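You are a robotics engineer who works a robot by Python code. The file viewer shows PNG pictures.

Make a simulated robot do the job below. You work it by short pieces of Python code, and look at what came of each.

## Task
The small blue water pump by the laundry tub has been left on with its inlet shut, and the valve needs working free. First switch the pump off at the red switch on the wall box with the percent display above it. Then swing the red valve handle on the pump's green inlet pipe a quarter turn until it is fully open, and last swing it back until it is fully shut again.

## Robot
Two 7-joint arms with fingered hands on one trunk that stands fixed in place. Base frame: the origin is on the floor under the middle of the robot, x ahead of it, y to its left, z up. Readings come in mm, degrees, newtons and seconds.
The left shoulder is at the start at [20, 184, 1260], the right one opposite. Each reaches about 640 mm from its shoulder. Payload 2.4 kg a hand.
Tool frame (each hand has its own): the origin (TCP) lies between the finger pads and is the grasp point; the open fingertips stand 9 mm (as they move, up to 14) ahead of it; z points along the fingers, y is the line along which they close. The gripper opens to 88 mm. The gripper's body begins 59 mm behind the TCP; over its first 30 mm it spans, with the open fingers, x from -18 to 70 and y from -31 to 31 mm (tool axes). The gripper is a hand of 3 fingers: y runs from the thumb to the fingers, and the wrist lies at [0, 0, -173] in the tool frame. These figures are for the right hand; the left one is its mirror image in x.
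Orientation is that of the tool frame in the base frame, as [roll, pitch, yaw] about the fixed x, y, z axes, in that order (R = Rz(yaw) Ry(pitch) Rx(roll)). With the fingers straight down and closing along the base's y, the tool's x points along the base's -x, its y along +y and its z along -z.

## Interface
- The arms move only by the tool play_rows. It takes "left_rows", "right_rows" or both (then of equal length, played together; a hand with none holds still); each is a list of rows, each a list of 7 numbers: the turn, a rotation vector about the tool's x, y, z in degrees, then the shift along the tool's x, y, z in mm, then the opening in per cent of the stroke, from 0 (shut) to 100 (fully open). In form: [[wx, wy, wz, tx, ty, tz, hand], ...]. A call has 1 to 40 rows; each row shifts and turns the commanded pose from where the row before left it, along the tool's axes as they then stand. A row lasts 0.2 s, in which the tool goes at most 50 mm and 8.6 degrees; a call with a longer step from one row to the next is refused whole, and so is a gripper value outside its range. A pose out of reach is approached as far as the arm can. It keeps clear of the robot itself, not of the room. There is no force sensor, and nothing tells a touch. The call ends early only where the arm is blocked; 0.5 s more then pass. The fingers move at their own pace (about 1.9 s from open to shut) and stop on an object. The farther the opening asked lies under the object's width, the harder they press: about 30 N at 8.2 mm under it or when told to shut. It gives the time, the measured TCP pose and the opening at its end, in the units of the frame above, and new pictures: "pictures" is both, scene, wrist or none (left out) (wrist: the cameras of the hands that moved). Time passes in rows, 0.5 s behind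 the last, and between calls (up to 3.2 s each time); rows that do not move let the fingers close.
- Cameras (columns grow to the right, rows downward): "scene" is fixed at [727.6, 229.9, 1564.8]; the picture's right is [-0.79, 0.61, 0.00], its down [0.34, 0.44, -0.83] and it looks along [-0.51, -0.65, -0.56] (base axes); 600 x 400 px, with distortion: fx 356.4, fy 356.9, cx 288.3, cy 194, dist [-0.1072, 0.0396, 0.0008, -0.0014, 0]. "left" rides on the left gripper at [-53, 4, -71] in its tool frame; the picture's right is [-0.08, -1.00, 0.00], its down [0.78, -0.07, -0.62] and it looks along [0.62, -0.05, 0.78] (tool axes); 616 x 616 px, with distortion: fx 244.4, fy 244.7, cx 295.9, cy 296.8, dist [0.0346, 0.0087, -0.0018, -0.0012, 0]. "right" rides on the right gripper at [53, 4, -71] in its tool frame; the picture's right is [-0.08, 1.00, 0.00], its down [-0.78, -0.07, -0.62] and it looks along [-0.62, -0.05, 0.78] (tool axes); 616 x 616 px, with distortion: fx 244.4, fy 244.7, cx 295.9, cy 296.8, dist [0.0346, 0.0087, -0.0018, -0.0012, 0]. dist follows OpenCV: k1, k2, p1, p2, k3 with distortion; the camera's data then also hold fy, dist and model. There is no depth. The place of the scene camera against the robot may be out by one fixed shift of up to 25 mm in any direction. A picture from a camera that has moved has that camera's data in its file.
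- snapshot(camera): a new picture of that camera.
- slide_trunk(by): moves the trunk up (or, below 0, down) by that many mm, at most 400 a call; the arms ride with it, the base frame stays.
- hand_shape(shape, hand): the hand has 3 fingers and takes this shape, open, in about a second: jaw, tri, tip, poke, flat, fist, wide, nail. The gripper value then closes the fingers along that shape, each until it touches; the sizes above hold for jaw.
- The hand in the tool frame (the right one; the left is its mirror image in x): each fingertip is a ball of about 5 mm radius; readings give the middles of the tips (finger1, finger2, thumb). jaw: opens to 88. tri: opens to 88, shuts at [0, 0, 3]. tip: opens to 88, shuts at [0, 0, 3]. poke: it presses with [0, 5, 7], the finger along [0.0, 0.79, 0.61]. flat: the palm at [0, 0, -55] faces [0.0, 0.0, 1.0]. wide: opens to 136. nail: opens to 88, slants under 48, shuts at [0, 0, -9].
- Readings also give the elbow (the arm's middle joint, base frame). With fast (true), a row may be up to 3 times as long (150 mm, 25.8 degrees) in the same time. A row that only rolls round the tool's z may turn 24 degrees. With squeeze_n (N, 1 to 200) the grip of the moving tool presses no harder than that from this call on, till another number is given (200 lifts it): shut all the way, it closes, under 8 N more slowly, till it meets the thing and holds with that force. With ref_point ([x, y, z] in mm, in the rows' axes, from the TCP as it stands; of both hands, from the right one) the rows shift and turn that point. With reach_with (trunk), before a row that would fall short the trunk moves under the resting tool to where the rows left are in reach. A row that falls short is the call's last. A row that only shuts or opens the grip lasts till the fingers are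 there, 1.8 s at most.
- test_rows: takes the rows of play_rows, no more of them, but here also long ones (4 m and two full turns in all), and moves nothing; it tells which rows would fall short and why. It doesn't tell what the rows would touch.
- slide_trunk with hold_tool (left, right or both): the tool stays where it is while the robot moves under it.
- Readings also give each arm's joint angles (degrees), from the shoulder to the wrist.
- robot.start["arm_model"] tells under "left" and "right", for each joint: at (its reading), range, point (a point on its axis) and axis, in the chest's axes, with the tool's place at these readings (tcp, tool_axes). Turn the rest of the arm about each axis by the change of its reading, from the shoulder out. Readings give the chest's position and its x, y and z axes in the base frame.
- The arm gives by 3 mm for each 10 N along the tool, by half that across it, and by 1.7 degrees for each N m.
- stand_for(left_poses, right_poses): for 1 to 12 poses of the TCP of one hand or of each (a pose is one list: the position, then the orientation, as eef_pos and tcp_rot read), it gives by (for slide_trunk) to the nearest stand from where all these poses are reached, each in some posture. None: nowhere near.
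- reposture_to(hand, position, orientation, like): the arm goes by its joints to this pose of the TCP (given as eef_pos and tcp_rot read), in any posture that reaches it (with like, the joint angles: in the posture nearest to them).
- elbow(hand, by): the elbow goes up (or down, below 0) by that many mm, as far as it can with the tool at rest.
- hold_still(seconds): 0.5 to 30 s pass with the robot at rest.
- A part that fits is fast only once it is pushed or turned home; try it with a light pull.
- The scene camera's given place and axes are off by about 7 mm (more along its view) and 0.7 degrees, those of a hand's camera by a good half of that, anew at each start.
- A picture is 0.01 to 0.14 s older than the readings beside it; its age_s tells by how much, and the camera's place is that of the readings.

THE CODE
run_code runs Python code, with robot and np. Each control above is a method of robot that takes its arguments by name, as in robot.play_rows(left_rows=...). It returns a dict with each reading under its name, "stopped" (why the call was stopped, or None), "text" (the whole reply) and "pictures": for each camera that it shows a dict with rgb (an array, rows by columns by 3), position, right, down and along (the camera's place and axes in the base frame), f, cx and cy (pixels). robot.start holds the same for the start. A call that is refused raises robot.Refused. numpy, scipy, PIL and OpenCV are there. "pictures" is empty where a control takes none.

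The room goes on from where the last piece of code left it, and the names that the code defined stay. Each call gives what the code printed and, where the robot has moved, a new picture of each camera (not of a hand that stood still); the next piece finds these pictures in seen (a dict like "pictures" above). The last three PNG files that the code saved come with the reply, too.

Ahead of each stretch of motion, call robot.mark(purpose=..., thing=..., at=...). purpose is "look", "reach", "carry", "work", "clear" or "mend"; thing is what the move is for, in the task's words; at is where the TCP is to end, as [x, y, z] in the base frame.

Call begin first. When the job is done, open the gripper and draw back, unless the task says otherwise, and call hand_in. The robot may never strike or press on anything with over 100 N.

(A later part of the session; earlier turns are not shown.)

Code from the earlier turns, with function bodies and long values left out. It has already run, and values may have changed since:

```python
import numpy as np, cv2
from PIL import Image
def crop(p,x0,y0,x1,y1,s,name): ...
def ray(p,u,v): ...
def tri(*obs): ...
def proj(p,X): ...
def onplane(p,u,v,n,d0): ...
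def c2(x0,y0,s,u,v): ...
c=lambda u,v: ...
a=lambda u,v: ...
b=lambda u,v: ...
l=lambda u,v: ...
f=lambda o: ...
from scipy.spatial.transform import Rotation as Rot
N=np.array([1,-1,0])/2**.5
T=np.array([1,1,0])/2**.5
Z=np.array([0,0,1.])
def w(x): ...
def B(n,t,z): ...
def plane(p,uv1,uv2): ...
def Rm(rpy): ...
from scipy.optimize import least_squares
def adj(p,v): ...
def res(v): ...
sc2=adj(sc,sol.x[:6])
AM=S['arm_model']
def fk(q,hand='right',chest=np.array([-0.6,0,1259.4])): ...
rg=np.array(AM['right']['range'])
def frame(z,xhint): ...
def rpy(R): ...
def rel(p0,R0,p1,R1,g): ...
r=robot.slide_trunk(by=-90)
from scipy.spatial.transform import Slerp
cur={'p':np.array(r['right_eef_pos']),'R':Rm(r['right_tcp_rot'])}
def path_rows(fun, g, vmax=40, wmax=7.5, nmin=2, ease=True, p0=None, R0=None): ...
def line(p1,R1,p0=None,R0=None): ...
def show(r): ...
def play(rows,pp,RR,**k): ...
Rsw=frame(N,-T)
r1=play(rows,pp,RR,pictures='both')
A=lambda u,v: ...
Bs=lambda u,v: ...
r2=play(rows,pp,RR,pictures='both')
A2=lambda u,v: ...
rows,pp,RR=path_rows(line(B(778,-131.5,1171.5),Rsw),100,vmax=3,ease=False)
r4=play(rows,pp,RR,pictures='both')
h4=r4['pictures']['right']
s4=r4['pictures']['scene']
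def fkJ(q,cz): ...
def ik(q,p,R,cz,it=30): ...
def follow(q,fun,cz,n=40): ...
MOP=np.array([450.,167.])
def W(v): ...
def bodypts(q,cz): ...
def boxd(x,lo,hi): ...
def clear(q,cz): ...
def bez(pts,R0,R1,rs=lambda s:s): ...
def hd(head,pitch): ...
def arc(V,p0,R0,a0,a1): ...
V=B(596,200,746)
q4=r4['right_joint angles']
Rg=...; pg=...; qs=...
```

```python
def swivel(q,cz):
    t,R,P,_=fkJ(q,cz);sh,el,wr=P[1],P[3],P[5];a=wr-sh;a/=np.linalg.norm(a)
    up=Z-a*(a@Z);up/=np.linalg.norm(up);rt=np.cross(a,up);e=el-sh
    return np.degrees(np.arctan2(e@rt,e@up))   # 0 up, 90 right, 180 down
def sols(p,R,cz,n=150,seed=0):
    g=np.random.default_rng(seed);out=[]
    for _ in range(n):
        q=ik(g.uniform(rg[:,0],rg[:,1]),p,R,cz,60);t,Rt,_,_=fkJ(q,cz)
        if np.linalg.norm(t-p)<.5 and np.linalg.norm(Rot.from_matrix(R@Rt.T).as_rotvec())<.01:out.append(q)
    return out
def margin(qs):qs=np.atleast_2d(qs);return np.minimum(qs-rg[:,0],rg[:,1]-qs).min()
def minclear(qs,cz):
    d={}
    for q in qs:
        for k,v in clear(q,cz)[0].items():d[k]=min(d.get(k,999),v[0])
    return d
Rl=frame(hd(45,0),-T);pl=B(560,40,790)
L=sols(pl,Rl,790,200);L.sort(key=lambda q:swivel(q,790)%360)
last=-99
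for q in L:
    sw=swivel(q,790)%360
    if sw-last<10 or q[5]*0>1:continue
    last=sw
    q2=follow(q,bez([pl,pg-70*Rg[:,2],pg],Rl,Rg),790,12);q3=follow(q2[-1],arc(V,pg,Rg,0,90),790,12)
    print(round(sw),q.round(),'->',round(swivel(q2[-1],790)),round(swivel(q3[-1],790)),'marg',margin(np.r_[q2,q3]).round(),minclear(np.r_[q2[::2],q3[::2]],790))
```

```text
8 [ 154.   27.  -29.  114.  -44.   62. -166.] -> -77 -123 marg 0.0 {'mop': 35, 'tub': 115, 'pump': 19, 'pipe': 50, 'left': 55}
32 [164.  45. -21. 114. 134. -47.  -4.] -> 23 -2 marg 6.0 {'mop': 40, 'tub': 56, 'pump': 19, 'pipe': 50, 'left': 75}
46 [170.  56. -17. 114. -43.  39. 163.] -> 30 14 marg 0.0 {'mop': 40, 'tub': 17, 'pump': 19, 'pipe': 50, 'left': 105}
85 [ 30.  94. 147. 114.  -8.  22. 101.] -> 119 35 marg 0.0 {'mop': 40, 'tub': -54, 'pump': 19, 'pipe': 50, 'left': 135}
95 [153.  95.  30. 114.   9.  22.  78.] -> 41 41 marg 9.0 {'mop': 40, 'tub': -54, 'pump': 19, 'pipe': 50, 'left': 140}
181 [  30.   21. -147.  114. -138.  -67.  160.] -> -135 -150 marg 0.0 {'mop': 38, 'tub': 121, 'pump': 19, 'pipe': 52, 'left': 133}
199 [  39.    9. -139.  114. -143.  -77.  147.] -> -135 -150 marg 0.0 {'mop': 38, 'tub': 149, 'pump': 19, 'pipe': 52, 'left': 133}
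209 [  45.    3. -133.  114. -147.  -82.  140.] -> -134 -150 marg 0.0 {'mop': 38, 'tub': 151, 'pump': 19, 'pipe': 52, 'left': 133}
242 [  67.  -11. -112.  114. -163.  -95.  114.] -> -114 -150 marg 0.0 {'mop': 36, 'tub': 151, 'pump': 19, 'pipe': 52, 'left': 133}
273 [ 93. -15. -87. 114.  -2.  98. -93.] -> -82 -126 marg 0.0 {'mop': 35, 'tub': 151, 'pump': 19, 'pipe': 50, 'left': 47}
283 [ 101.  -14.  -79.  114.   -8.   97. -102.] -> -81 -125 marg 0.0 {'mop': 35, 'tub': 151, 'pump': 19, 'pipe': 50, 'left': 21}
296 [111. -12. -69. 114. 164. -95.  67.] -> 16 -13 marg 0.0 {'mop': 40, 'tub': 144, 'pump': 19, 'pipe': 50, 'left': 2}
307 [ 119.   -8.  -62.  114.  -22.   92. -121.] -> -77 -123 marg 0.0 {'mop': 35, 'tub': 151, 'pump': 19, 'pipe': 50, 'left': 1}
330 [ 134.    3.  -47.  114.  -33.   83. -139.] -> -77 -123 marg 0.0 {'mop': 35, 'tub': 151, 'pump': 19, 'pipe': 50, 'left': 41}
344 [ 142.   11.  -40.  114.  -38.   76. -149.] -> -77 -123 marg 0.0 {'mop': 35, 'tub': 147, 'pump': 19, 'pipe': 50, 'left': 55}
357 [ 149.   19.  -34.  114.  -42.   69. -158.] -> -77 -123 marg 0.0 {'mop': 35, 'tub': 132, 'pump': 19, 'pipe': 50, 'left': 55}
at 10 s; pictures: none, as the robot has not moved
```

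```python
def hrot(head,pitch,roll):
    # roll 0: camera on the right (wall side); +90: camera down; 180: camera left
    R=frame(hd(head,pitch),hd(head-90,0));return R@Rot.from_euler('z',roll,degrees=True).as_matrix()
print(np.abs(hrot(0,0,0)-Rsw).max(),w(hrot(0,0,90)[:,0]))
def bezp(pts):
    pts=[np.array(p,float) for p in pts]
    def f(s):
        P=pts
        while len(P)>1:P=[a*(1-s)+b*s for a,b in zip(P[:-1],P[1:])]
        return P[0]
    return f
sm=lambda s:np.clip(s,0,1)**2*(3-2*np.clip(s,0,1))
Rl=hrot(50,0,180);pl=B(538,70,750)
pf=bezp([cur['p'],B(640,-131,1171),pl+380*Z])
def f1(s):
    u=np.clip((s-.04)/.96,0,1);return pf(s),hrot(50*sm(s),0,180*u)
qs=follow(q4,f1,1171);print(qs[::8].round(),margin(qs));print(minclear(qs,1171),clear(qs[-1],791))
ql=qs[-1]
pg=B(596,142,746)
# plan P both ways
for sg in(1,-1):
    Rg=hrot(45,0,180)
    q2=follow(ql,line(pg,Rg,pl,Rl),791,10)
    def fP(s):
        p,_=arc(V,pg,Rg,0,sg*90)(s);th=np.radians(sg*90*s);h=-T*np.cos(th)+Z*np.sin(th)
        z=hd(45+12*s,-sg*15*s);y=np.cross(z,-h);y/=np.linalg.norm(y);return p,np.stack([np.cross(y,z),y,z],1)
    print(np.abs(fP(0)[1]-Rg).max())
    q3=follow(q2[-1],fP,791,12);print('P',sg,q3[::4].round(),margin(q3),minclear(q3,791))
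Rg=frame(B(.585,.35,.73),T)
q2=follow(ql,line(pg,Rg,pl,Rl),791,10);q3=follow(q2[-1],arc(V,pg,Rg,0,90),791,12);print('rigid',q3[::4].round(),margin(q3),minclear(q3,791))
```

```text
0.0 [-0. -0. -1.]
[[ 92.  36. -83.  24.  -1.  14. -97.]
 [104.  17. -72.  69.  -5.  44. -82.]
 [120.  17. -60.  89. -18.  64. -60.]
 [133.  21. -51. 100. -35.  75. -36.]
 [141.  24. -41. 108. -46.  76. -11.]
 [144.  27. -24. 115. -43.  70.  10.]] 21.556000072421718
{'mop': 89, 'tub': 266, 'pump': 450, 'pipe': 305, 'left': 104} ({'mop': (86, 'cam'), 'tub': (124, 'upper'), 'pump': (106, 'hand'), 'pipe': (185, 'hand'), 'left': (146, 'upper')}, array([ 328., -100.,  946.]), array([427., -63., 750.]))
1.2246467991473532e-16
P 1 [[129.  21. -11.  91. -28.  57.  12.]
 [132.  10. -24.  89. -35.  53.  -4.]
 [130.   2. -33.  82. -45.  50. -15.]
 [126.  -1. -38.  71. -56.  48. -18.]] 21.673436380293307 {'mop': 35, 'tub': 144, 'pump': 78, 'pipe': 49, 'left': 31}
1.2246467991473532e-16
P -1 [[129.  21. -11.  91. -28.  57.  12.]
 [119.  33.   4.  85. -38.  59.  40.]
 [106.  36.  17.  73. -47.  60.  71.]
 [ 95.  32.  25.  58. -53.  61.  98.]] 40.82573349723711 {'mop': 35, 'tub': 131, 'pump': 3, 'pipe': 49, 'left': 107}
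rigid [[ 91.  18.   5.  51.  -7.  97. -25.]
 [114.  17. -13.  77. -19.  86. -34.]
 [127.   7. -27.  83. -32.  62. -33.]
 [130.  -2. -34.  71. -66.  37. -10.]] 18.433250192796137 {'mop': 43, 'tub': 148, 'pump': 19, 'pipe': 50, 'left': 27}
at 10 s; pictures: none, as the robot has not moved
```

```python
robot.mark(purpose="clear",thing="red switch on the wall box",at=[float(x) for x in B(725,-131,1171).round()])
rows,pp,RR=path_rows(line(B(725,-131,1171),Rsw),100,vmax=20)
r5=play(rows,pp,RR,pictures='wrist')
robot.mark(purpose="reach",thing="red valve handle",at=[float(x) for x in pl.round()])
r=robot.hand_shape(shape="jaw",hand="right")
pf=bezp([cur['p'],B(620,-125,1171),pl+380*Z])
def f1(s): return pf(s),hrot(50*sm(s),0,180*s)
qs=follow(r['right_joint angles'],f1,1171);print(qs[::8].round(),margin(qs),minclear(qs,1171),clear(qs[-1],791))
rows,pp,RR=path_rows(f1,lambda s:100-45*min(1,s*1.3),wmax=8.5);print(len(rows),robot.test_rows(right_rows=rows)['text'])
Image.fromarray(r5['pictures']['right']['rgb']).save('a.png')
```

```text
t 11.6 stopped None | tcp [ 726.1 -131.5 1171.5] cmd [ 725. -131. 1171.] gap 0.0 
 joints [94.5, 13.7, -84.5, 69.9, -0.5, 38.1, -97.5] elbow [ 365.6  -14.8 1188.6] chest z 1171.4 
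 tips [[8.0, 7.0, -21.4], [-8.1, 6.8, -21.5], [0.0, 0.0, 3.2]] roterr [0.  0.2 0.1]
[[ 94.  14. -84.  69.  -0.  38. -98.]
 [108.   9. -71.  88.  -5.  54. -79.]
 [123.  12. -60. 100. -17.  70. -58.]
 [135.  18. -52. 106. -34.  78. -34.]
 [142.  23. -41. 110. -45.  78. -10.]
 [143.  26. -25. 115. -42.  71.  11.]] 26.40807568406734 {'mop': 89, 'tub': 267, 'pump': 451, 'pipe': 305, 'left': 84} ({'mop': (86, 'cam'), 'tub': (127, 'upper'), 'pump': (106, 'hand'), 'pipe': (185, 'hand'), 'left': (141, 'upper')}, array([327., -94., 946.]), array([427., -63., 750.]))
30 every row is in reach
right fingertips at the last pose, as now bent (base frame): [[433.0, -322.0, 1178.0], [435.0, -338.0, 1178.0], [433.0, -330.0, 1082.0]]
at 13 s; pictures: scene, right, a.png
```

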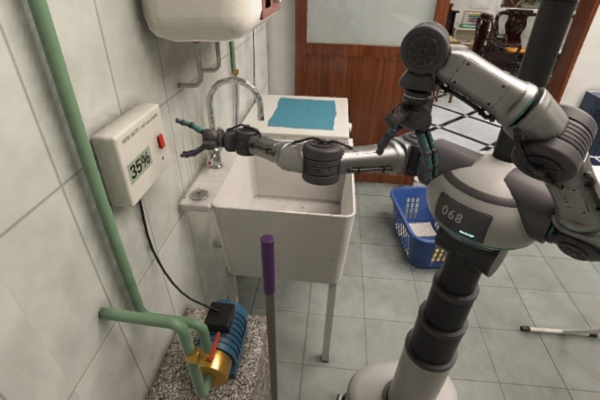

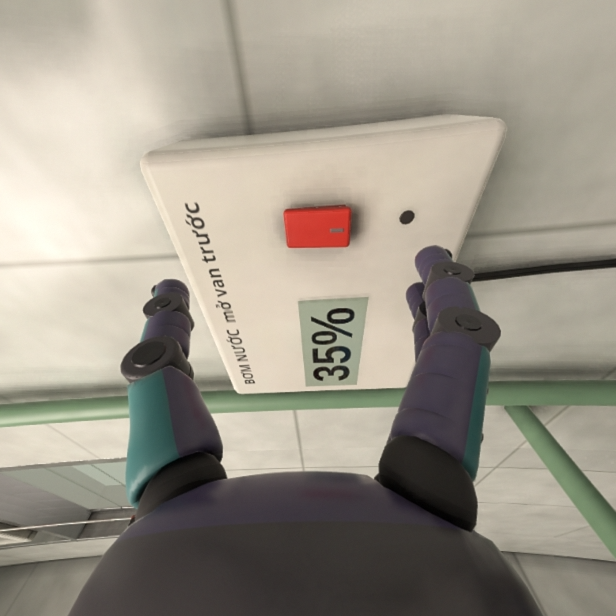

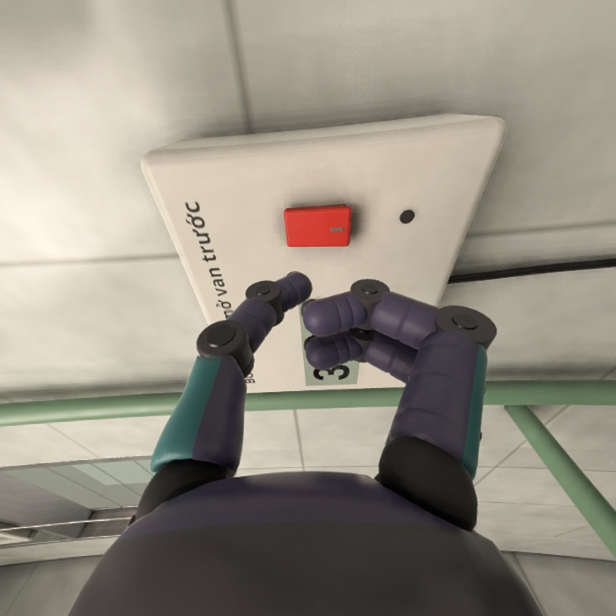

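```python
r6=play(rows,pp,RR,pictures='both')
print(clear(r6['right_joint angles'],791))
print('mop top',[w(onplane(sc2,*c2(240,220,6,163,110),N,450))])
```

```text
t 19.0 stopped None | tcp [ 537.8   70.9 1128.9] cmd [ 538.   70. 1130.] gap 48.4 
 joints [144.1, 26.0, -24.3, 115.9, -42.3, 71.0, 10.5] elbow [ 325.7  -98.  1323.2] chest z 1168.9 
 tips [[9.0, 29.5, 4.2], [-8.1, 28.6, 4.7], [-0.8, -30.4, 2.9]] roterr [-0.   0.   0.2]
({'mop': (86, 'cam'), 'tub': (126, 'upper'), 'pump': (108, 'hand'), 'pipe': (185, 'hand'), 'left': (143, 'upper')}, array([326., -96., 948.]), array([425., -62., 752.]))
mop top [array([ 450. ,  167.7, 1116.9])]
at 19 s; pictures: scene, right
```

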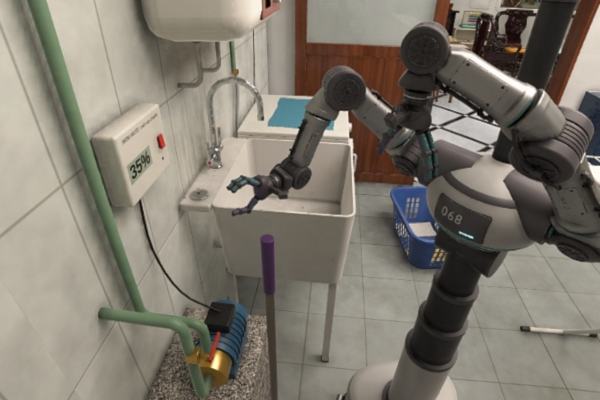

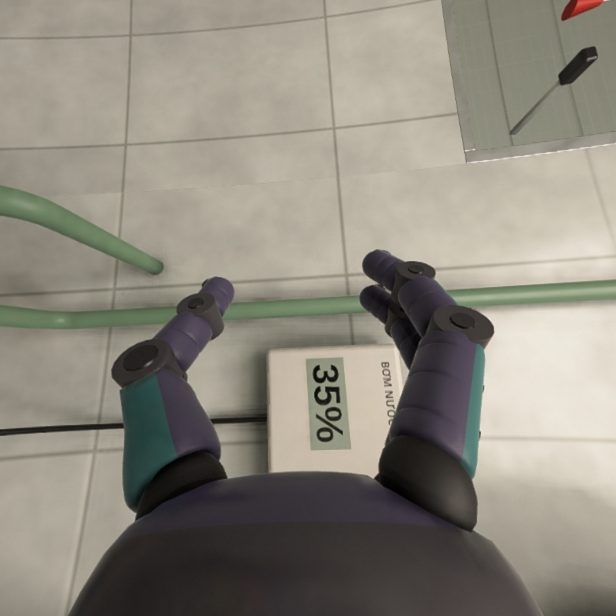

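```python
r7=robot.slide_trunk(by=-270)
cur['p']=cur['p']-270*Z;show(r7);print(r7['trunk travel left (down, up)'])
h7=robot.snapshot(camera='right')['pictures']['right']
Image.fromarray(h7['rgb']).resize((1232,1232),Image.BICUBIC).save('a.png')
```

```text
t 22.8 stopped None | tcp [537.3  70.6 861. ] cmd [538.  70. 860.] gap 48.4 
 joints [144.4, 26.1, -24.4, 115.7, -42.5, 70.7, 10.5] elbow [ 325.9  -96.9 1055.6] chest z 899.8 
 tips [[9.0, 29.5, 4.2], [-8.1, 28.6, 4.7], [-0.8, -30.4, 2.9]] roterr [-0.   0.   0.1]
[-113.0, 717.0]
at 23 s; pictures: scene, right, left, a.png
```

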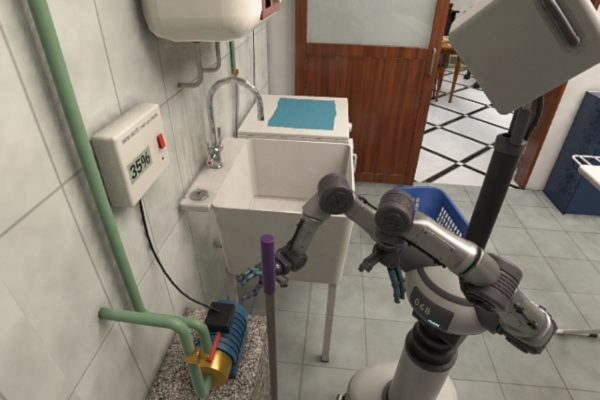

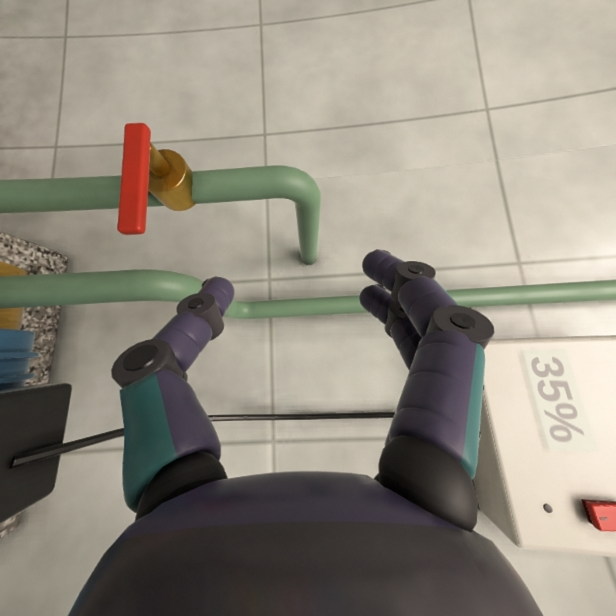

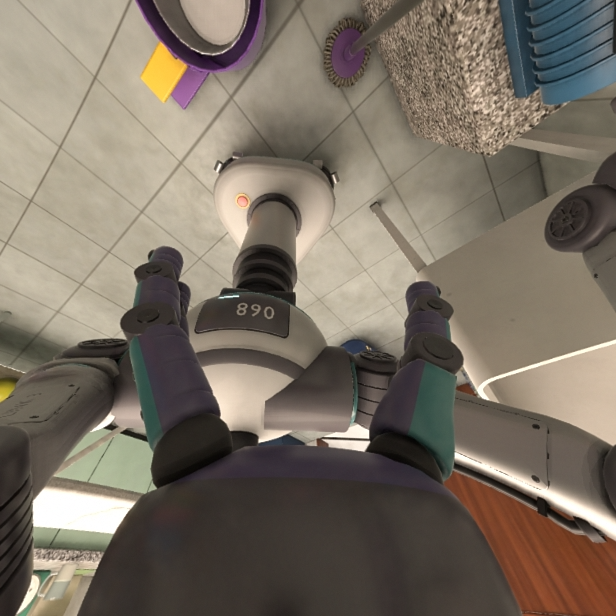

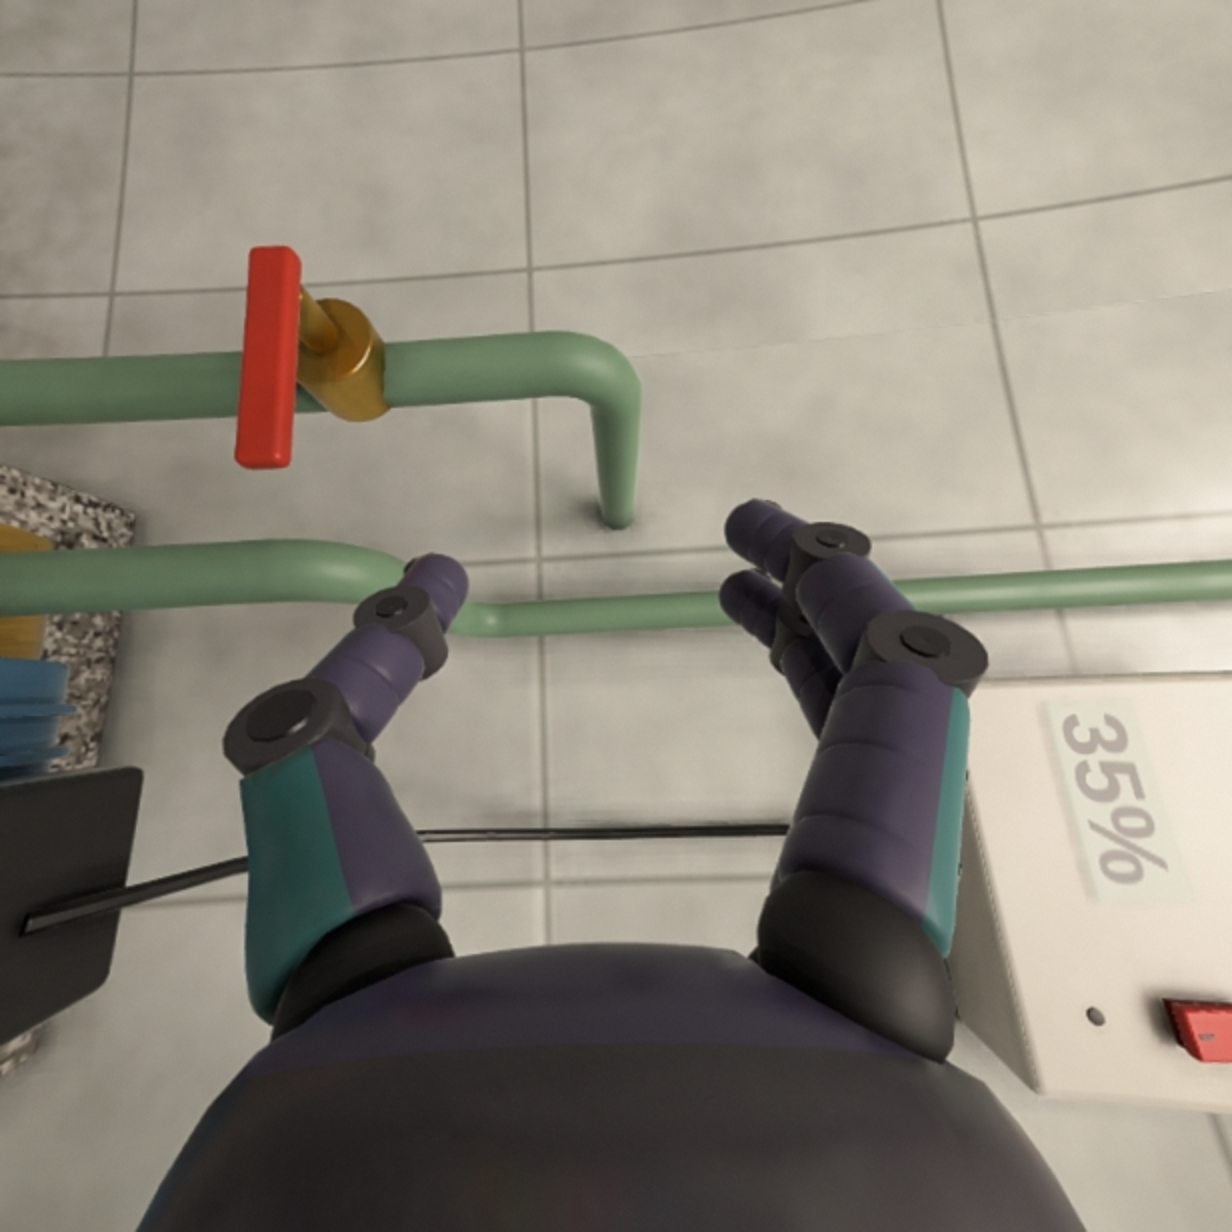

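```python
r8=robot.slide_trunk(by=-110)
cur['p']=cur['p']-110*Z;show(r8);print(r8['trunk travel left (down, up)'])
h8=robot.snapshot(camera='right')['pictures']['right']
crop(h7,100,110,220,250,8,'a.png')
crop(h8,235,95,355,235,8,'b.png')
```

```text
t 24.7 stopped None | tcp [536.9  70.1 750. ] cmd [538.  70. 750.] gap 48.4 
 joints [144.0, 26.3, -24.2, 115.8, -42.4, 71.1, 10.1] elbow [326.  -96.7 947.1] chest z 791.0 
 tips [[9.0, 29.5, 4.2], [-8.1, 28.6, 4.7], [-0.8, -30.4, 2.9]] roterr [-0.   0.   0.1]
[-3.0, 827.0]
at 25 s; pictures: scene, right, left, a.png, b.png
```

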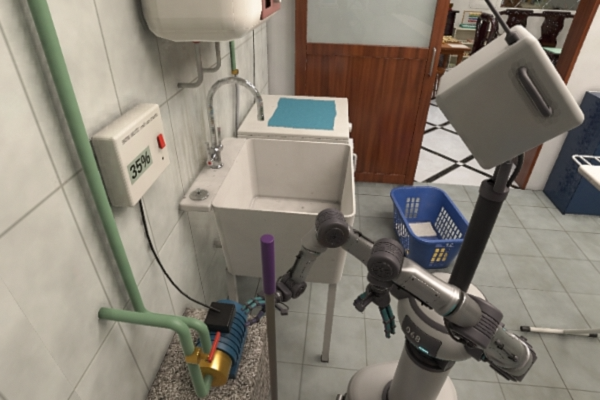

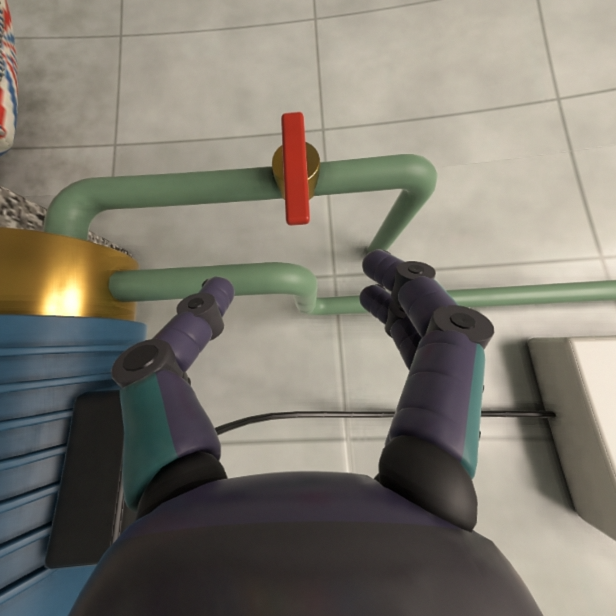

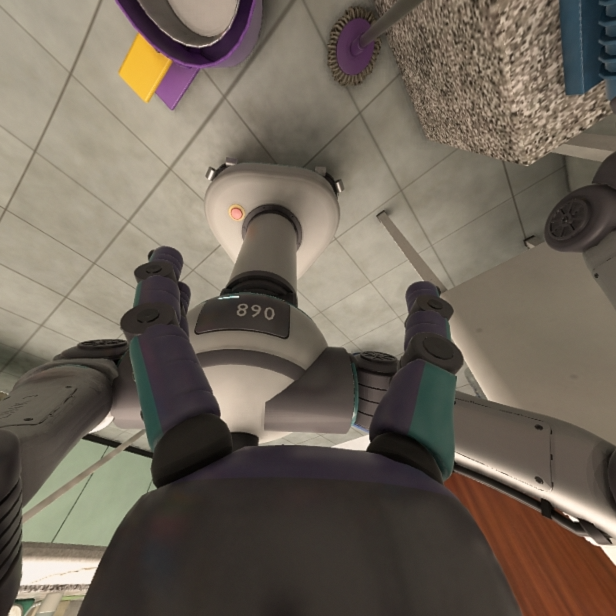

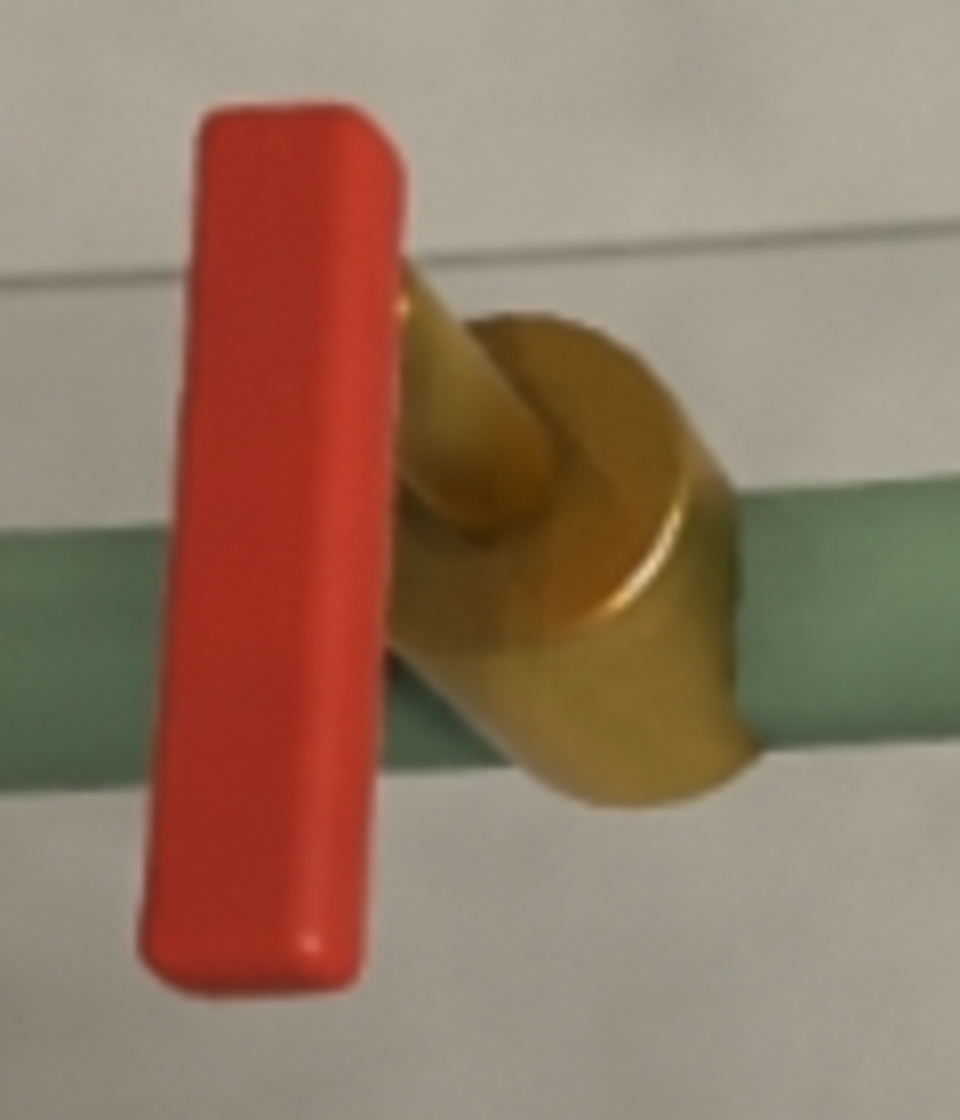

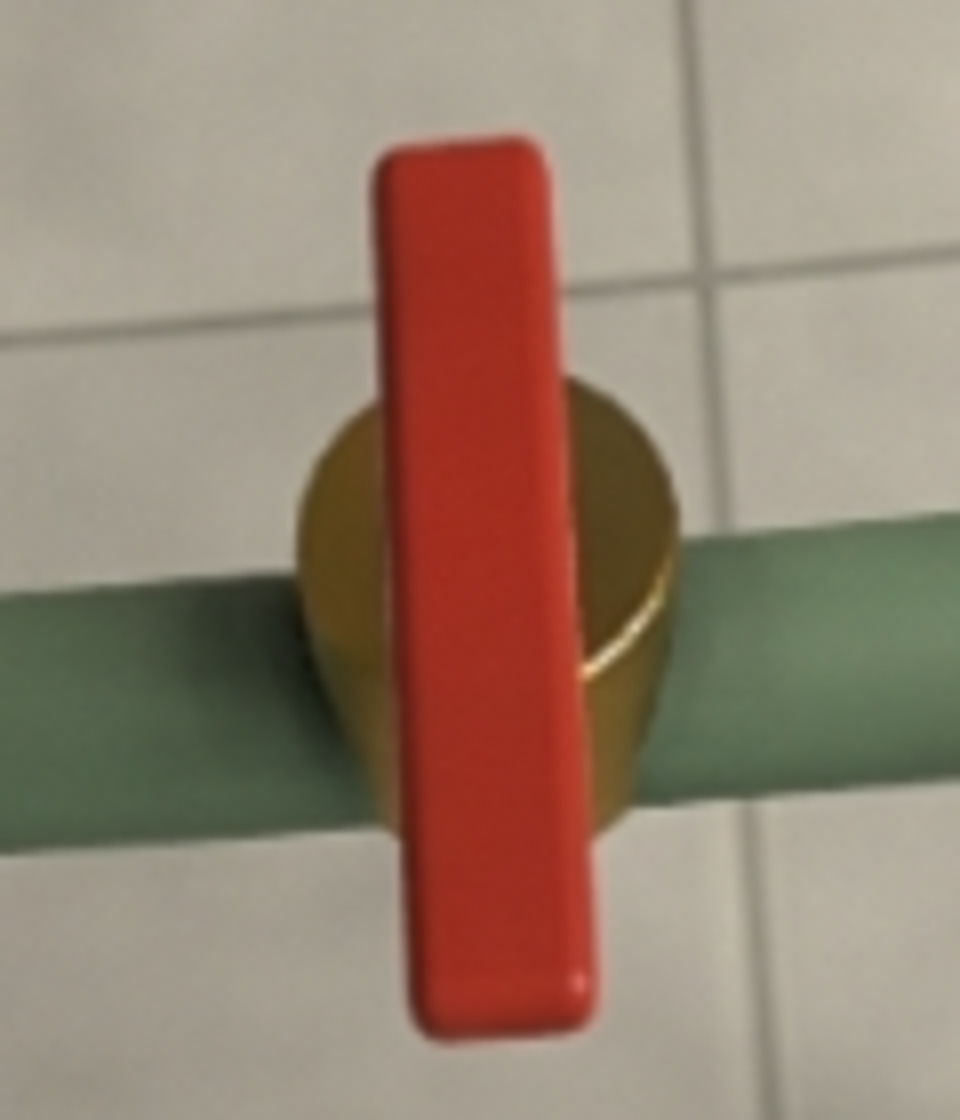

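```python
def redcontour(p,roi=None,s=4):
    im=cv2.resize(p['rgb'],None,fx=s,fy=s,interpolation=cv2.INTER_CUBIC).astype(float)
    m=((im[...,0]-im[...,1]>55)&(im[...,0]>1.6*im[...,1])&(im[...,1]-im[...,2]<28)).astype(np.uint8)
    if roi is not None:
        mm=np.zeros_like(m);x0,y0,x1,y1=roi;mm[y0*s:y1*s,x0*s:x1*s]=1;m*=mm
    cs,_=cv2.findContours(m,cv2.RETR_EXTERNAL,cv2.CHAIN_APPROX_NONE);c=max(cs,key=cv2.contourArea)[:,0].astype(float)
    return (c+.5)/s-.5
sph=Rot.random(60,random_state=0).apply([1,0,0])
def barpts(v,rad=2.):
    n0,t0,z0,L,Wd,Th,th,yaw=v
    Rr=Rot.from_euler('z',yaw,degrees=True).as_matrix()@Rot.from_rotvec(-N*np.radians(th)).as_matrix()
    o=[B(n0,t0,z0)+Rr@(a*(L/2-rad)*T+b*(Wd/2-rad)*Z+c*(Th/2-rad)*N) for a in(-1,1) for b in(-1,1) for c in(-1,1)]
    return (np.array(o)[:,None]+rad*sph[None]).reshape(-1,3)
def silres(p,c,X):
    hull=cv2.convexHull(proj(p,X).astype(np.float32))
    return np.array([cv2.pointPolygonTest(hull,(float(u),float(v)),True) for u,v in c])
c7=redcontour(h7,(100,110,220,250))[::12];c8=redcontour(h8,(235,95,355,235))[::12]
o=least_squares(lambda v:np.r_[silres(h7,c7,barpts(v)),silres(h8,c8,barpts(v))],[596,168,746,85,14,8,0,0],diff_step=None,x_scale=1,jac='3-point',loss='soft_l1',f_scale=.5) if False else None
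def numfit(f,v,step,it=25):
    v=np.array(v,float)
    for _ in range(it):
        r0=f(v);J=np.array([(f(v+d)-f(v-d))/(2*np.abs(d).max()) for d in np.diag(step)]).T
        wt=1/np.sqrt(1+(r0/1.)**2)
        dv=-np.linalg.solve((J*wt[:,None]).T@J+1e-3*np.eye(len(v)),(J*wt[:,None]).T@r0);v+=np.clip(dv,-5,5)
    return v,np.sqrt(np.mean(f(v)**2))
bar,e=numfit(lambda v:np.r_[silres(h7,c7,barpts(v)),silres(h8,c8,barpts(v))],[596,168,746,85,14,8,0,0],np.ones(8)*.2)
print('bar',bar.round(1),e)
a7=lambda u,v:(h7,)+c2(100,110,8,u,v);a8=lambda u,v:(h8,)+c2(235,95,8,u,v)
x,e=tri(a7(505,480),a8(488,535));print('body front centre',w(x),e)
# stem silhouette lines in view 7, body rim in view 8
print('stem base',w(onplane(*a7(485,470),N,w(x)[0])))
x,e=tri((h7,)+c2(0,0,2,617,515),(h8,373,248));print('pipe wall',w(x),e)
for nm,uv in(('pipe',a8(800,657)),('pipe',a8(100,715))):print(nm,w(onplane(*uv,N,644)))
uv=proj(sc2,barpts(bar));print((uv.min(0)-[140,270]+.5)*7,(uv.max(0)-[140,270]+.5)*7)
```

```text
bar [ 5.960e+02  1.704e+02  7.513e+02  8.000e+01  1.480e+01  7.500e+00
 -6.000e-01  2.000e-01] 0.40373093863382054
body front centre [625.9 200.3 751.1] [0.6, 0.6]
stem base [625.9 202.5 748.7]
pipe wall [851.5 204.4 869. ] [3.7, 3.7]
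pipe [644.  195.8 784.3]
pipe [644.  196.7 705.8]
[473.70404826 424.88758727] [558.56545631 639.3046539 ]
at 25 s; pictures: none, as the robot has not moved
```

```python
V=B(596,200.4,751.3);RG=54.;LAM=27.
def gp(th,phi=None,r=RG,dz=2.):
    if phi is None: phi=25+30*np.clip(th,0,90)/90
    a,f,l=np.radians([th,phi,LAM]);h=-T*np.cos(a)+Z*np.sin(a);s=T*np.sin(a)+Z*np.cos(a)
    z=np.cos(l)*(N*np.cos(f)+s*np.sin(f))-np.sin(l)*h;y=s*np.cos(f)-N*np.sin(f)
    R=np.stack([np.cross(y,z),y,z],1);return V+r*h-dz*z,R
pg,Rg=gp(0)
fa=bez([cur['p'],pg-45*Rg[:,2],pg],cur['R'],Rg,lambda s:sm(s*1.25))
q2=follow(r8['right_joint angles'],fa,791,16);print(q2[::4].round(),margin(q2),minclear(q2,791))
q3=follow(q2[-1],lambda s:gp(94*s),791,12)
for q in q3[::3]:print(q.round(),clear(q,791))
q5=follow(q3[-1],lambda s:gp(94-98*s),791,12);print(q5[-1].round(),margin(np.r_[q3,q5]),minclear(q5,791))
rows,pp,RR=path_rows(fa,lambda s:55-15*s,vmax=20,wmax=6);print(len(rows))
rows2,_,_=path_rows(lambda s:gp(94*s),0,p0=pp,R0=RR)
print(robot.test_rows(right_rows=rows+rows2)['text'])
```

```text
[[144.  26. -24. 115. -43.  71.  10.]
 [136.  24. -16. 111. -30.  75.   2.]
 [125.  21.  -7. 104. -13.  85. -11.]
 [117.  18.  -2.  92.  -4.  88. -17.]
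 [115.  17.  -1.  85.  -3.  83. -17.]] 26.28591851776102 {'mop': 12, 'tub': 125, 'pump': 61, 'pipe': 84, 'left': 91}
[115.  17.  -1.  85.  -3.  83. -17.] ({'mop': (27, 'cam'), 'tub': (149, 'upper'), 'pump': (61, 'hand'), 'pipe': (84, 'hand'), 'left': (91, 'upper')}, array([349., -13., 864.]), array([455.,  67., 685.]))
[123.  12. -13.  89. -11.  73. -26.] ({'mop': (36, 'cam'), 'tub': (151, 'upper'), 'pump': (87, 'hand'), 'pipe': (85, 'hand'), 'left': (77, 'fore')}, array([332.,  -9., 897.]), array([465.,  44., 727.]))
[129.   6. -24.  88. -24.  60. -29.] ({'mop': (48, 'cam'), 'tub': (152, 'upper'), 'pump': (100, 'cam'), 'pipe': (79, 'hand'), 'left': (58, 'upper')}, array([311.,  -2., 922.]), array([478.,  35., 780.]))
[132.   2. -30.  80. -50.  45. -20.] ({'mop': (58, 'hand'), 'tub': (152, 'upper'), 'pump': (120, 'cam'), 'pipe': (64, 'hand'), 'left': (45, 'upper')}, array([296.,   4., 934.]), array([493.,  46., 838.]))
[127.  -1. -38.  59. -91.  41.  13.] ({'mop': (43, 'fore'), 'tub': (152, 'upper'), 'pump': (146, 'cam'), 'pipe': (43, 'hand'), 'left': (31, 'upper')}, array([295.,  20., 920.]), array([507.,  82., 893.]))
[112.  24.   8.  82.  -8.  84. -21.] 21.60610367514316 {'mop': 27, 'tub': 146, 'pump': 55, 'pipe': 43, 'left': 31}
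14
every row is in reach
right fingertips at the last pose, as now bent (base frame): [[558.0, -248.0, 796.0], [566.0, -246.0, 810.0], [572.0, -305.0, 806.0]]
at 25 s; pictures: scene
```

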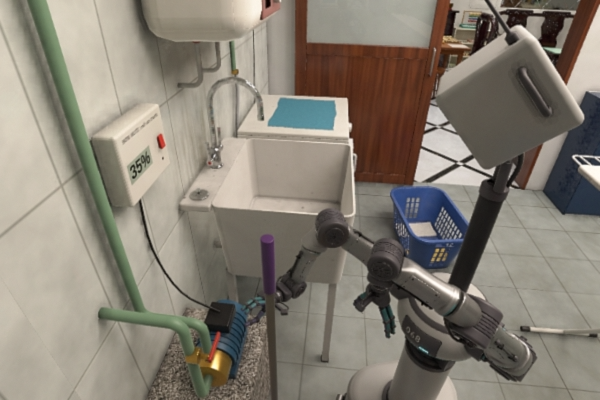

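```python
_bp=bodypts
def bodypts(q,cz):
    o,el,wr=_bp(q,cz);t,R,_,_=fkJ(q,cz)
    return o+[(t+R@np.array([55,0,-105]),10,'cable'),(t+R@np.array([40,0,-135]),10,'cable')],el,wr
def gp(th,phi=None,r=RG,dz=2.):
    u=np.clip(th,0,90)/90
    if phi is None: phi=28+29*u
    a,f,l=np.radians([th,phi,33-6*u]);h=-T*np.cos(a)+Z*np.sin(a);s=T*np.sin(a)+Z*np.cos(a)
    z=np.cos(l)*(N*np.cos(f)+s*np.sin(f))-np.sin(l)*h;y=s*np.cos(f)-N*np.sin(f)
    R=np.stack([np.cross(y,z),y,z],1);return V+r*h-dz*z,R
pg,Rg=gp(0)
d=Rg[:,2]+0.7*T;d/=np.linalg.norm(d)
fa=bez([cur['p'],pg-45*d,pg],cur['R'],Rg,lambda s:sm(s*1.15))
q2=follow(r8['right_joint angles'],fa,791,16);print(q2[::4].round(),margin(q2),minclear(q2,791))
for s in np.linspace(.4,1,7):
    p,R=fa(s);print(round(s,1),'tip end in tool',(R.T@(B(596,130.4,751.3)-p)).round(0),'grasp pt',(R.T@(V-RG*T-p)).round(0))
q3=follow(q2[-1],lambda s:gp(94*s),791,12)
for q in q3[::3]:print(q.round(),clear(q,791))
rows,pp,RR=path_rows(fa,lambda s:55-15*s,vmax=18,wmax=5);print(len(rows))
```

```text
[[144.  26. -24. 115. -43.  71.  10.]
 [136.  26. -18. 110. -34.  74.   4.]
 [126.  24. -11. 102. -22.  82.  -7.]
 [117.  21.  -6.  91. -14.  87. -14.]
 [114.  19.  -3.  83. -11.  83. -15.]] 26.28591851776102 {'mop': 28, 'tub': 125, 'pump': 57, 'pipe': 84, 'left': 99}
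0.4 tip end in tool [-0. -1. 45.] grasp pt [12. -1. 56.]
0.5 tip end in tool [-0. -2. 36.] grasp pt [12. -2. 46.]
0.6 tip end in tool [-1. -2. 27.] grasp pt [12. -2. 36.]
0.7 tip end in tool [-3. -2. 18.] grasp pt [10. -2. 27.]
0.8 tip end in tool [-6. -1. 10.] grasp pt [ 7. -1. 19.]
0.9 tip end in tool [-10.  -0.   2.] grasp pt [ 4. -0. 10.]
1.0 tip end in tool [-13.  -0.  -7.] grasp pt [-0. -0.  2.]
[114.  19.  -3.  83. -11.  83. -15.] ({'mop': (30, 'cable'), 'tub': (148, 'upper'), 'pump': (58, 'hand'), 'pipe': (84, 'hand'), 'left': (99, 'upper')}, array([354., -20., 860.]), array([466.,  51., 682.]))
[123.  14. -15.  88. -18.  73. -24.] ({'mop': (41, 'cam'), 'tub': (150, 'upper'), 'pump': (87, 'cam'), 'pipe': (85, 'hand'), 'left': (82, 'upper')}, array([335., -15., 896.]), array([474.,  32., 730.]))
[129.   7. -25.  87. -30.  60. -26.] ({'mop': (53, 'cam'), 'tub': (152, 'upper'), 'pump': (100, 'cam'), 'pipe': (78, 'hand'), 'left': (62, 'fore')}, array([313.,  -5., 921.]), array([485.,  28., 784.]))
[131.   2. -32.  78. -53.  47. -17.] ({'mop': (61, 'hand'), 'tub': (152, 'upper'), 'pump': (120, 'cam'), 'pipe': (63, 'hand'), 'left': (46, 'fore')}, array([298.,   5., 931.]), array([498.,  42., 841.]))
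[126.  -1. -41.  58. -88.  45.  13.] ({'mop': (47, 'fore'), 'tub': (152, 'upper'), 'pump': (146, 'cam'), 'pipe': (42, 'hand'), 'left': (31, 'upper')}, array([297.,  21., 916.]), array([511.,  79., 894.]))
15
at 25 s; pictures: none, as the robot has not moved
```

```python
robot.mark(purpose="reach",thing="red valve handle",at=[float(x) for x in pg.round()])
r9=play(rows,pp,RR,pictures='both')
def overlay(r,th,name,box=(180,150,460,400),s=4):
    p=r['pictures']['right'];x0,y0,x1,y1=box
    im=cv2.resize(p['rgb'][y0:y1,x0:x1],None,fx=s,fy=s,interpolation=cv2.INTER_CUBIC)
    X=(barpts([596,170.4,751.3,80,15,7.6,0,0])-V)@Rot.from_rotvec(-N*np.radians(th)).as_matrix().T+V
    hull=cv2.convexHull(((proj(p,X)-[x0,y0]+.5)*s).astype(np.int32));cv2.polylines(im,[hull],True,(0,255,255),1)
    Image.fromarray(im).save(name)
overlay(r9,0,'a.png',(180,90,460,380))
crop(r9['pictures']['scene'],160,260,340,400,6,'b.png')
```

```text
t 28.0 stopped None | tcp [592.5 147.9 750.5] cmd [594.5 145.3 750.5] gap 35.3 
 joints [114.6, 18.9, -3.4, 83.8, -11.0, 83.2, -15.1] elbow [352.2 -18.2 860.2] chest z 790.9 
 tips [[7.7, 23.3, 3.9], [-7.9, 24.2, 3.7], [-0.1, -23.8, 2.7]] roterr [0.1 0.1 0. ]
at 28 s; pictures: scene, right, a.png, b.png
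```

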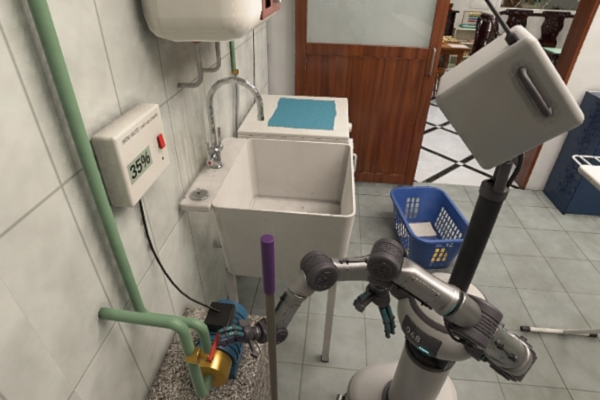

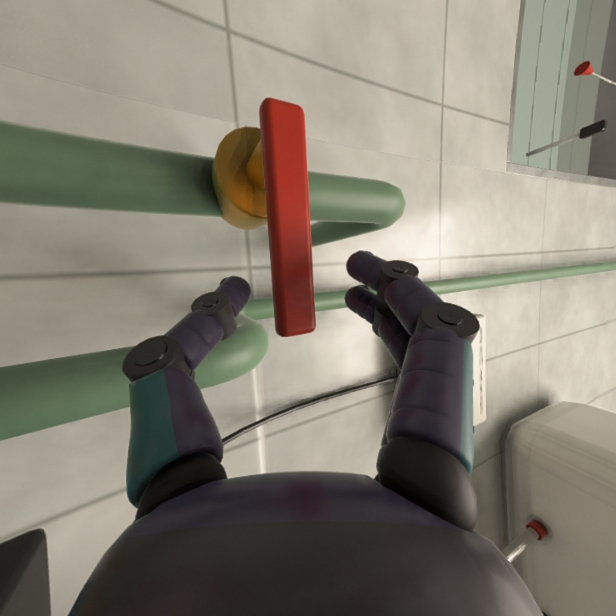

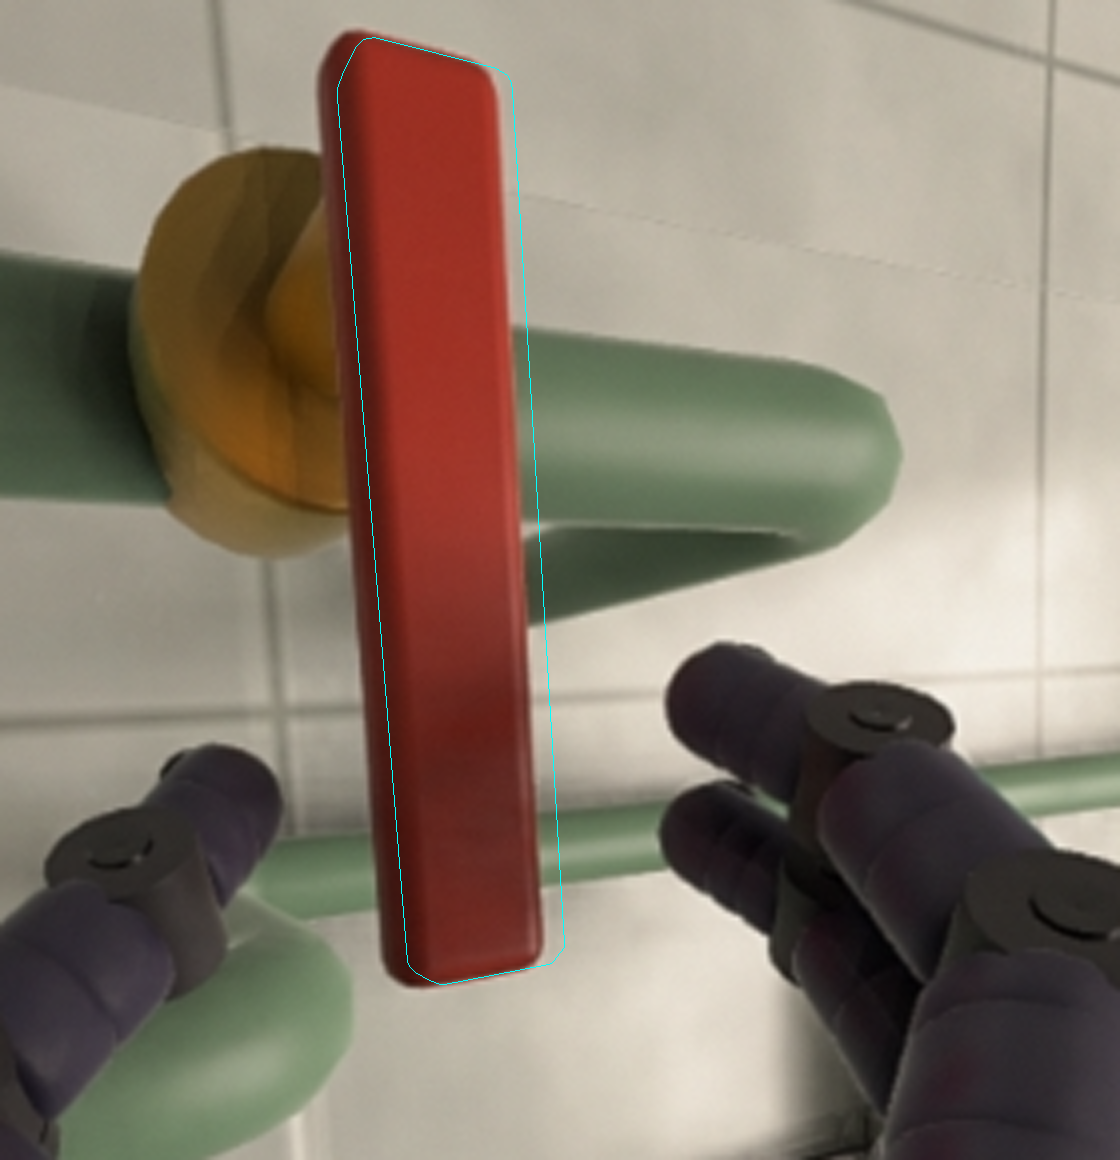

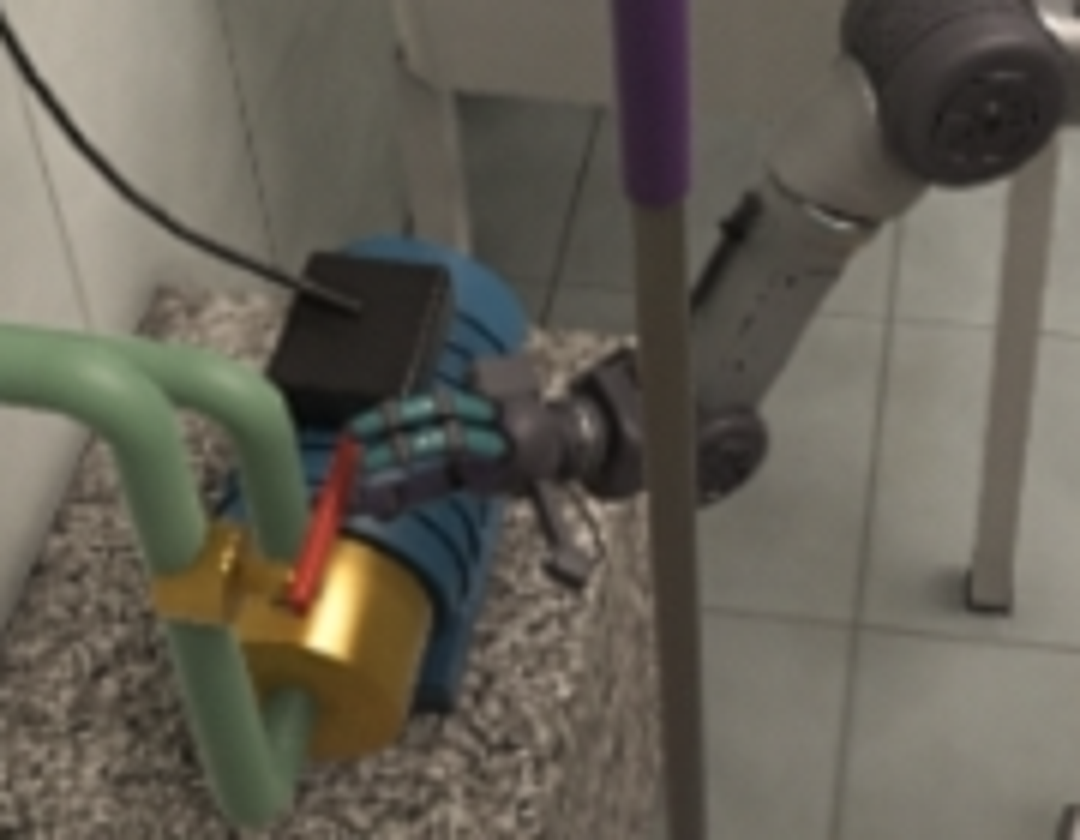

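```python
h9=r9['pictures']['right'];c9=redcontour(h9,(240,80,340,350))[::25]
def f(v):
    b=np.r_[v[:6],v[6],0]
    return np.r_[silres(h7,c7,barpts(b)),silres(adj(h8,np.r_[v[7:10],0,0,0]),c8,barpts(b)),silres(adj(h9,np.r_[v[10:13],0,0,0]),c9,barpts(b)),v[7:13]/0.35]
v,e=numfit(f,[596,170.4,751.3,80,15,7.6,0,0,0,0,0,0,0],np.ones(13)*.2,15);print(v.round(1),e)
p9=np.array(r9['right_eef_pos']);R9=Rm(r9['right_tcp_rot'])
cb=B(*v[:3])-v[10:13]
print('bar centre rel. reading',w(cb),' grasp point in tool',(R9.T@(cb+(30-RG)*T-p9)).round(1))
im=cv2.resize(h9['rgb'][220:380,190:450],None,fx=4,fy=4,interpolation=cv2.INTER_CUBIC)
for ft in r9['right_fingertips']:
    X=p9+R9@np.array(ft)+5*Rot.random(300,random_state=1).apply([1,0,0])
    cv2.polylines(im,[cv2.convexHull(((proj(h9,X)-[190,220]+.5)*4).astype(np.int32))],True,(0,255,255),1)
Image.fromarray(im).save('a.png')
for nm,X in(('tcp',p9),('f1',p9+R9@np.array(r9['right_fingertips'][0])),('f2',p9+R9@np.array(r9['right_fingertips'][1])),('th',p9+R9@np.array(r9['right_fingertips'][2])),('bar tip',B(596,130,751))):print(nm,((proj(sc2,X)[0]-[160,260]+.5)*6).round())
```

```text
[ 5.959e+02  1.710e+02  7.512e+02  8.210e+01  1.400e+01  6.100e+00
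 -1.000e+00  1.000e-01  6.000e-01 -0.000e+00 -2.000e+00  1.300e+00
 -2.000e-01] 2.8172171425277175
bar centre rel. reading [598.2 171.4 751.4]  grasp point in tool [-3.3 -1.9  4.4]
tcp [348. 469.]
f1 [363. 462.]
f2 [355. 426.]
th [322. 496.]
bar tip [351. 432.]
at 28 s; pictures: a.png
```

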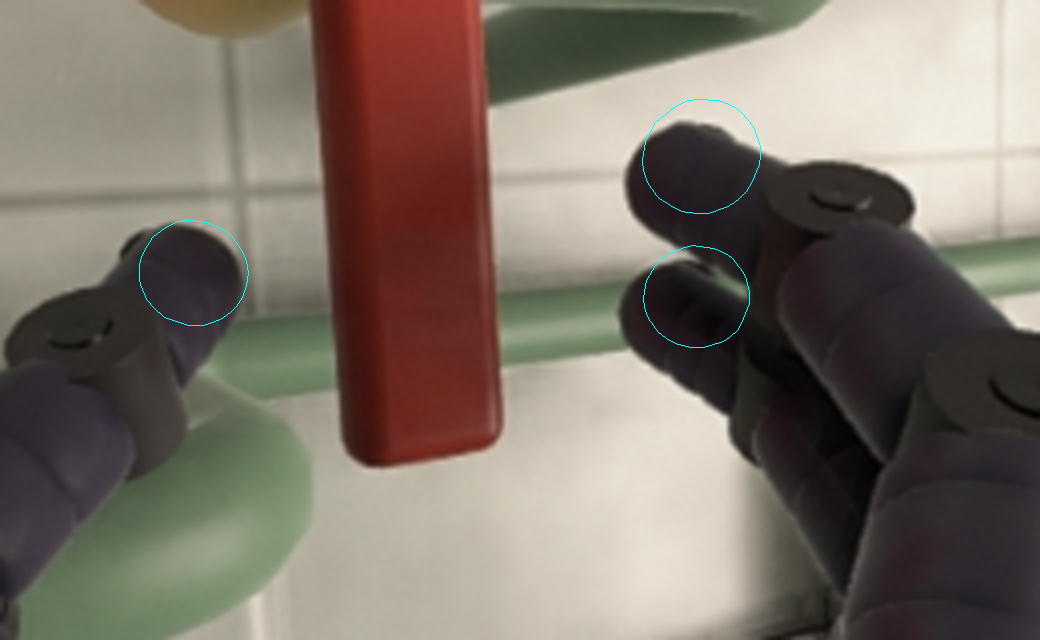

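```python
def redcontour(p,roi=None,s=4):
    im=cv2.resize(p['rgb'],None,fx=s,fy=s,interpolation=cv2.INTER_CUBIC).astype(float)
    m=((im[...,0]-im[...,1]>25)&(im[...,0]>1.65*im[...,1])&(im[...,1]-im[...,2]<0.2*im[...,0])).astype(np.uint8)
    if roi is not None:
        mm=np.zeros_like(m);x0,y0,x1,y1=roi;mm[y0*s:y1*s,x0*s:x1*s]=1;m*=mm
    m=cv2.morphologyEx(m,cv2.MORPH_OPEN,np.ones((7,7),np.uint8))
    cs,_=cv2.findContours(m,cv2.RETR_EXTERNAL,cv2.CHAIN_APPROX_NONE);c=max(cs,key=cv2.contourArea)[:,0].astype(float)
    return (c+.5)/s-.5
c7=redcontour(h7,(100,110,220,250))[::12];c8=redcontour(h8,(235,95,355,235))[::12];c9=redcontour(h9,(240,80,340,350))[::25]
v,e=numfit(f,[596,170.4,751.3,80,15,7.6,0,0,0,0,0,0,0],np.ones(13)*.2,15);print(np.round(v,1).tolist(),e)
cb=B(*v[:3])-v[10:13]
print('bar centre rel. reading',w(cb),' grasp point in tool',(R9.T@(cb+(30-RG)*T-p9)).round(1))
r=robot.snapshot(camera='right');print(r['text'])
```

```text
[596.9, 171.4, 750.5, 81.3, 15.2, 7.0, -0.6, 0.0, 0.5, -0.5, 0.0, 0.7, 0.5] 0.39545757162419615
bar centre rel. reading [597.4 170.9 750.1]  grasp point in tool [-3.  -2.7  3. ]
taken
at 28 s; pictures: none, as the robot has not moved
```

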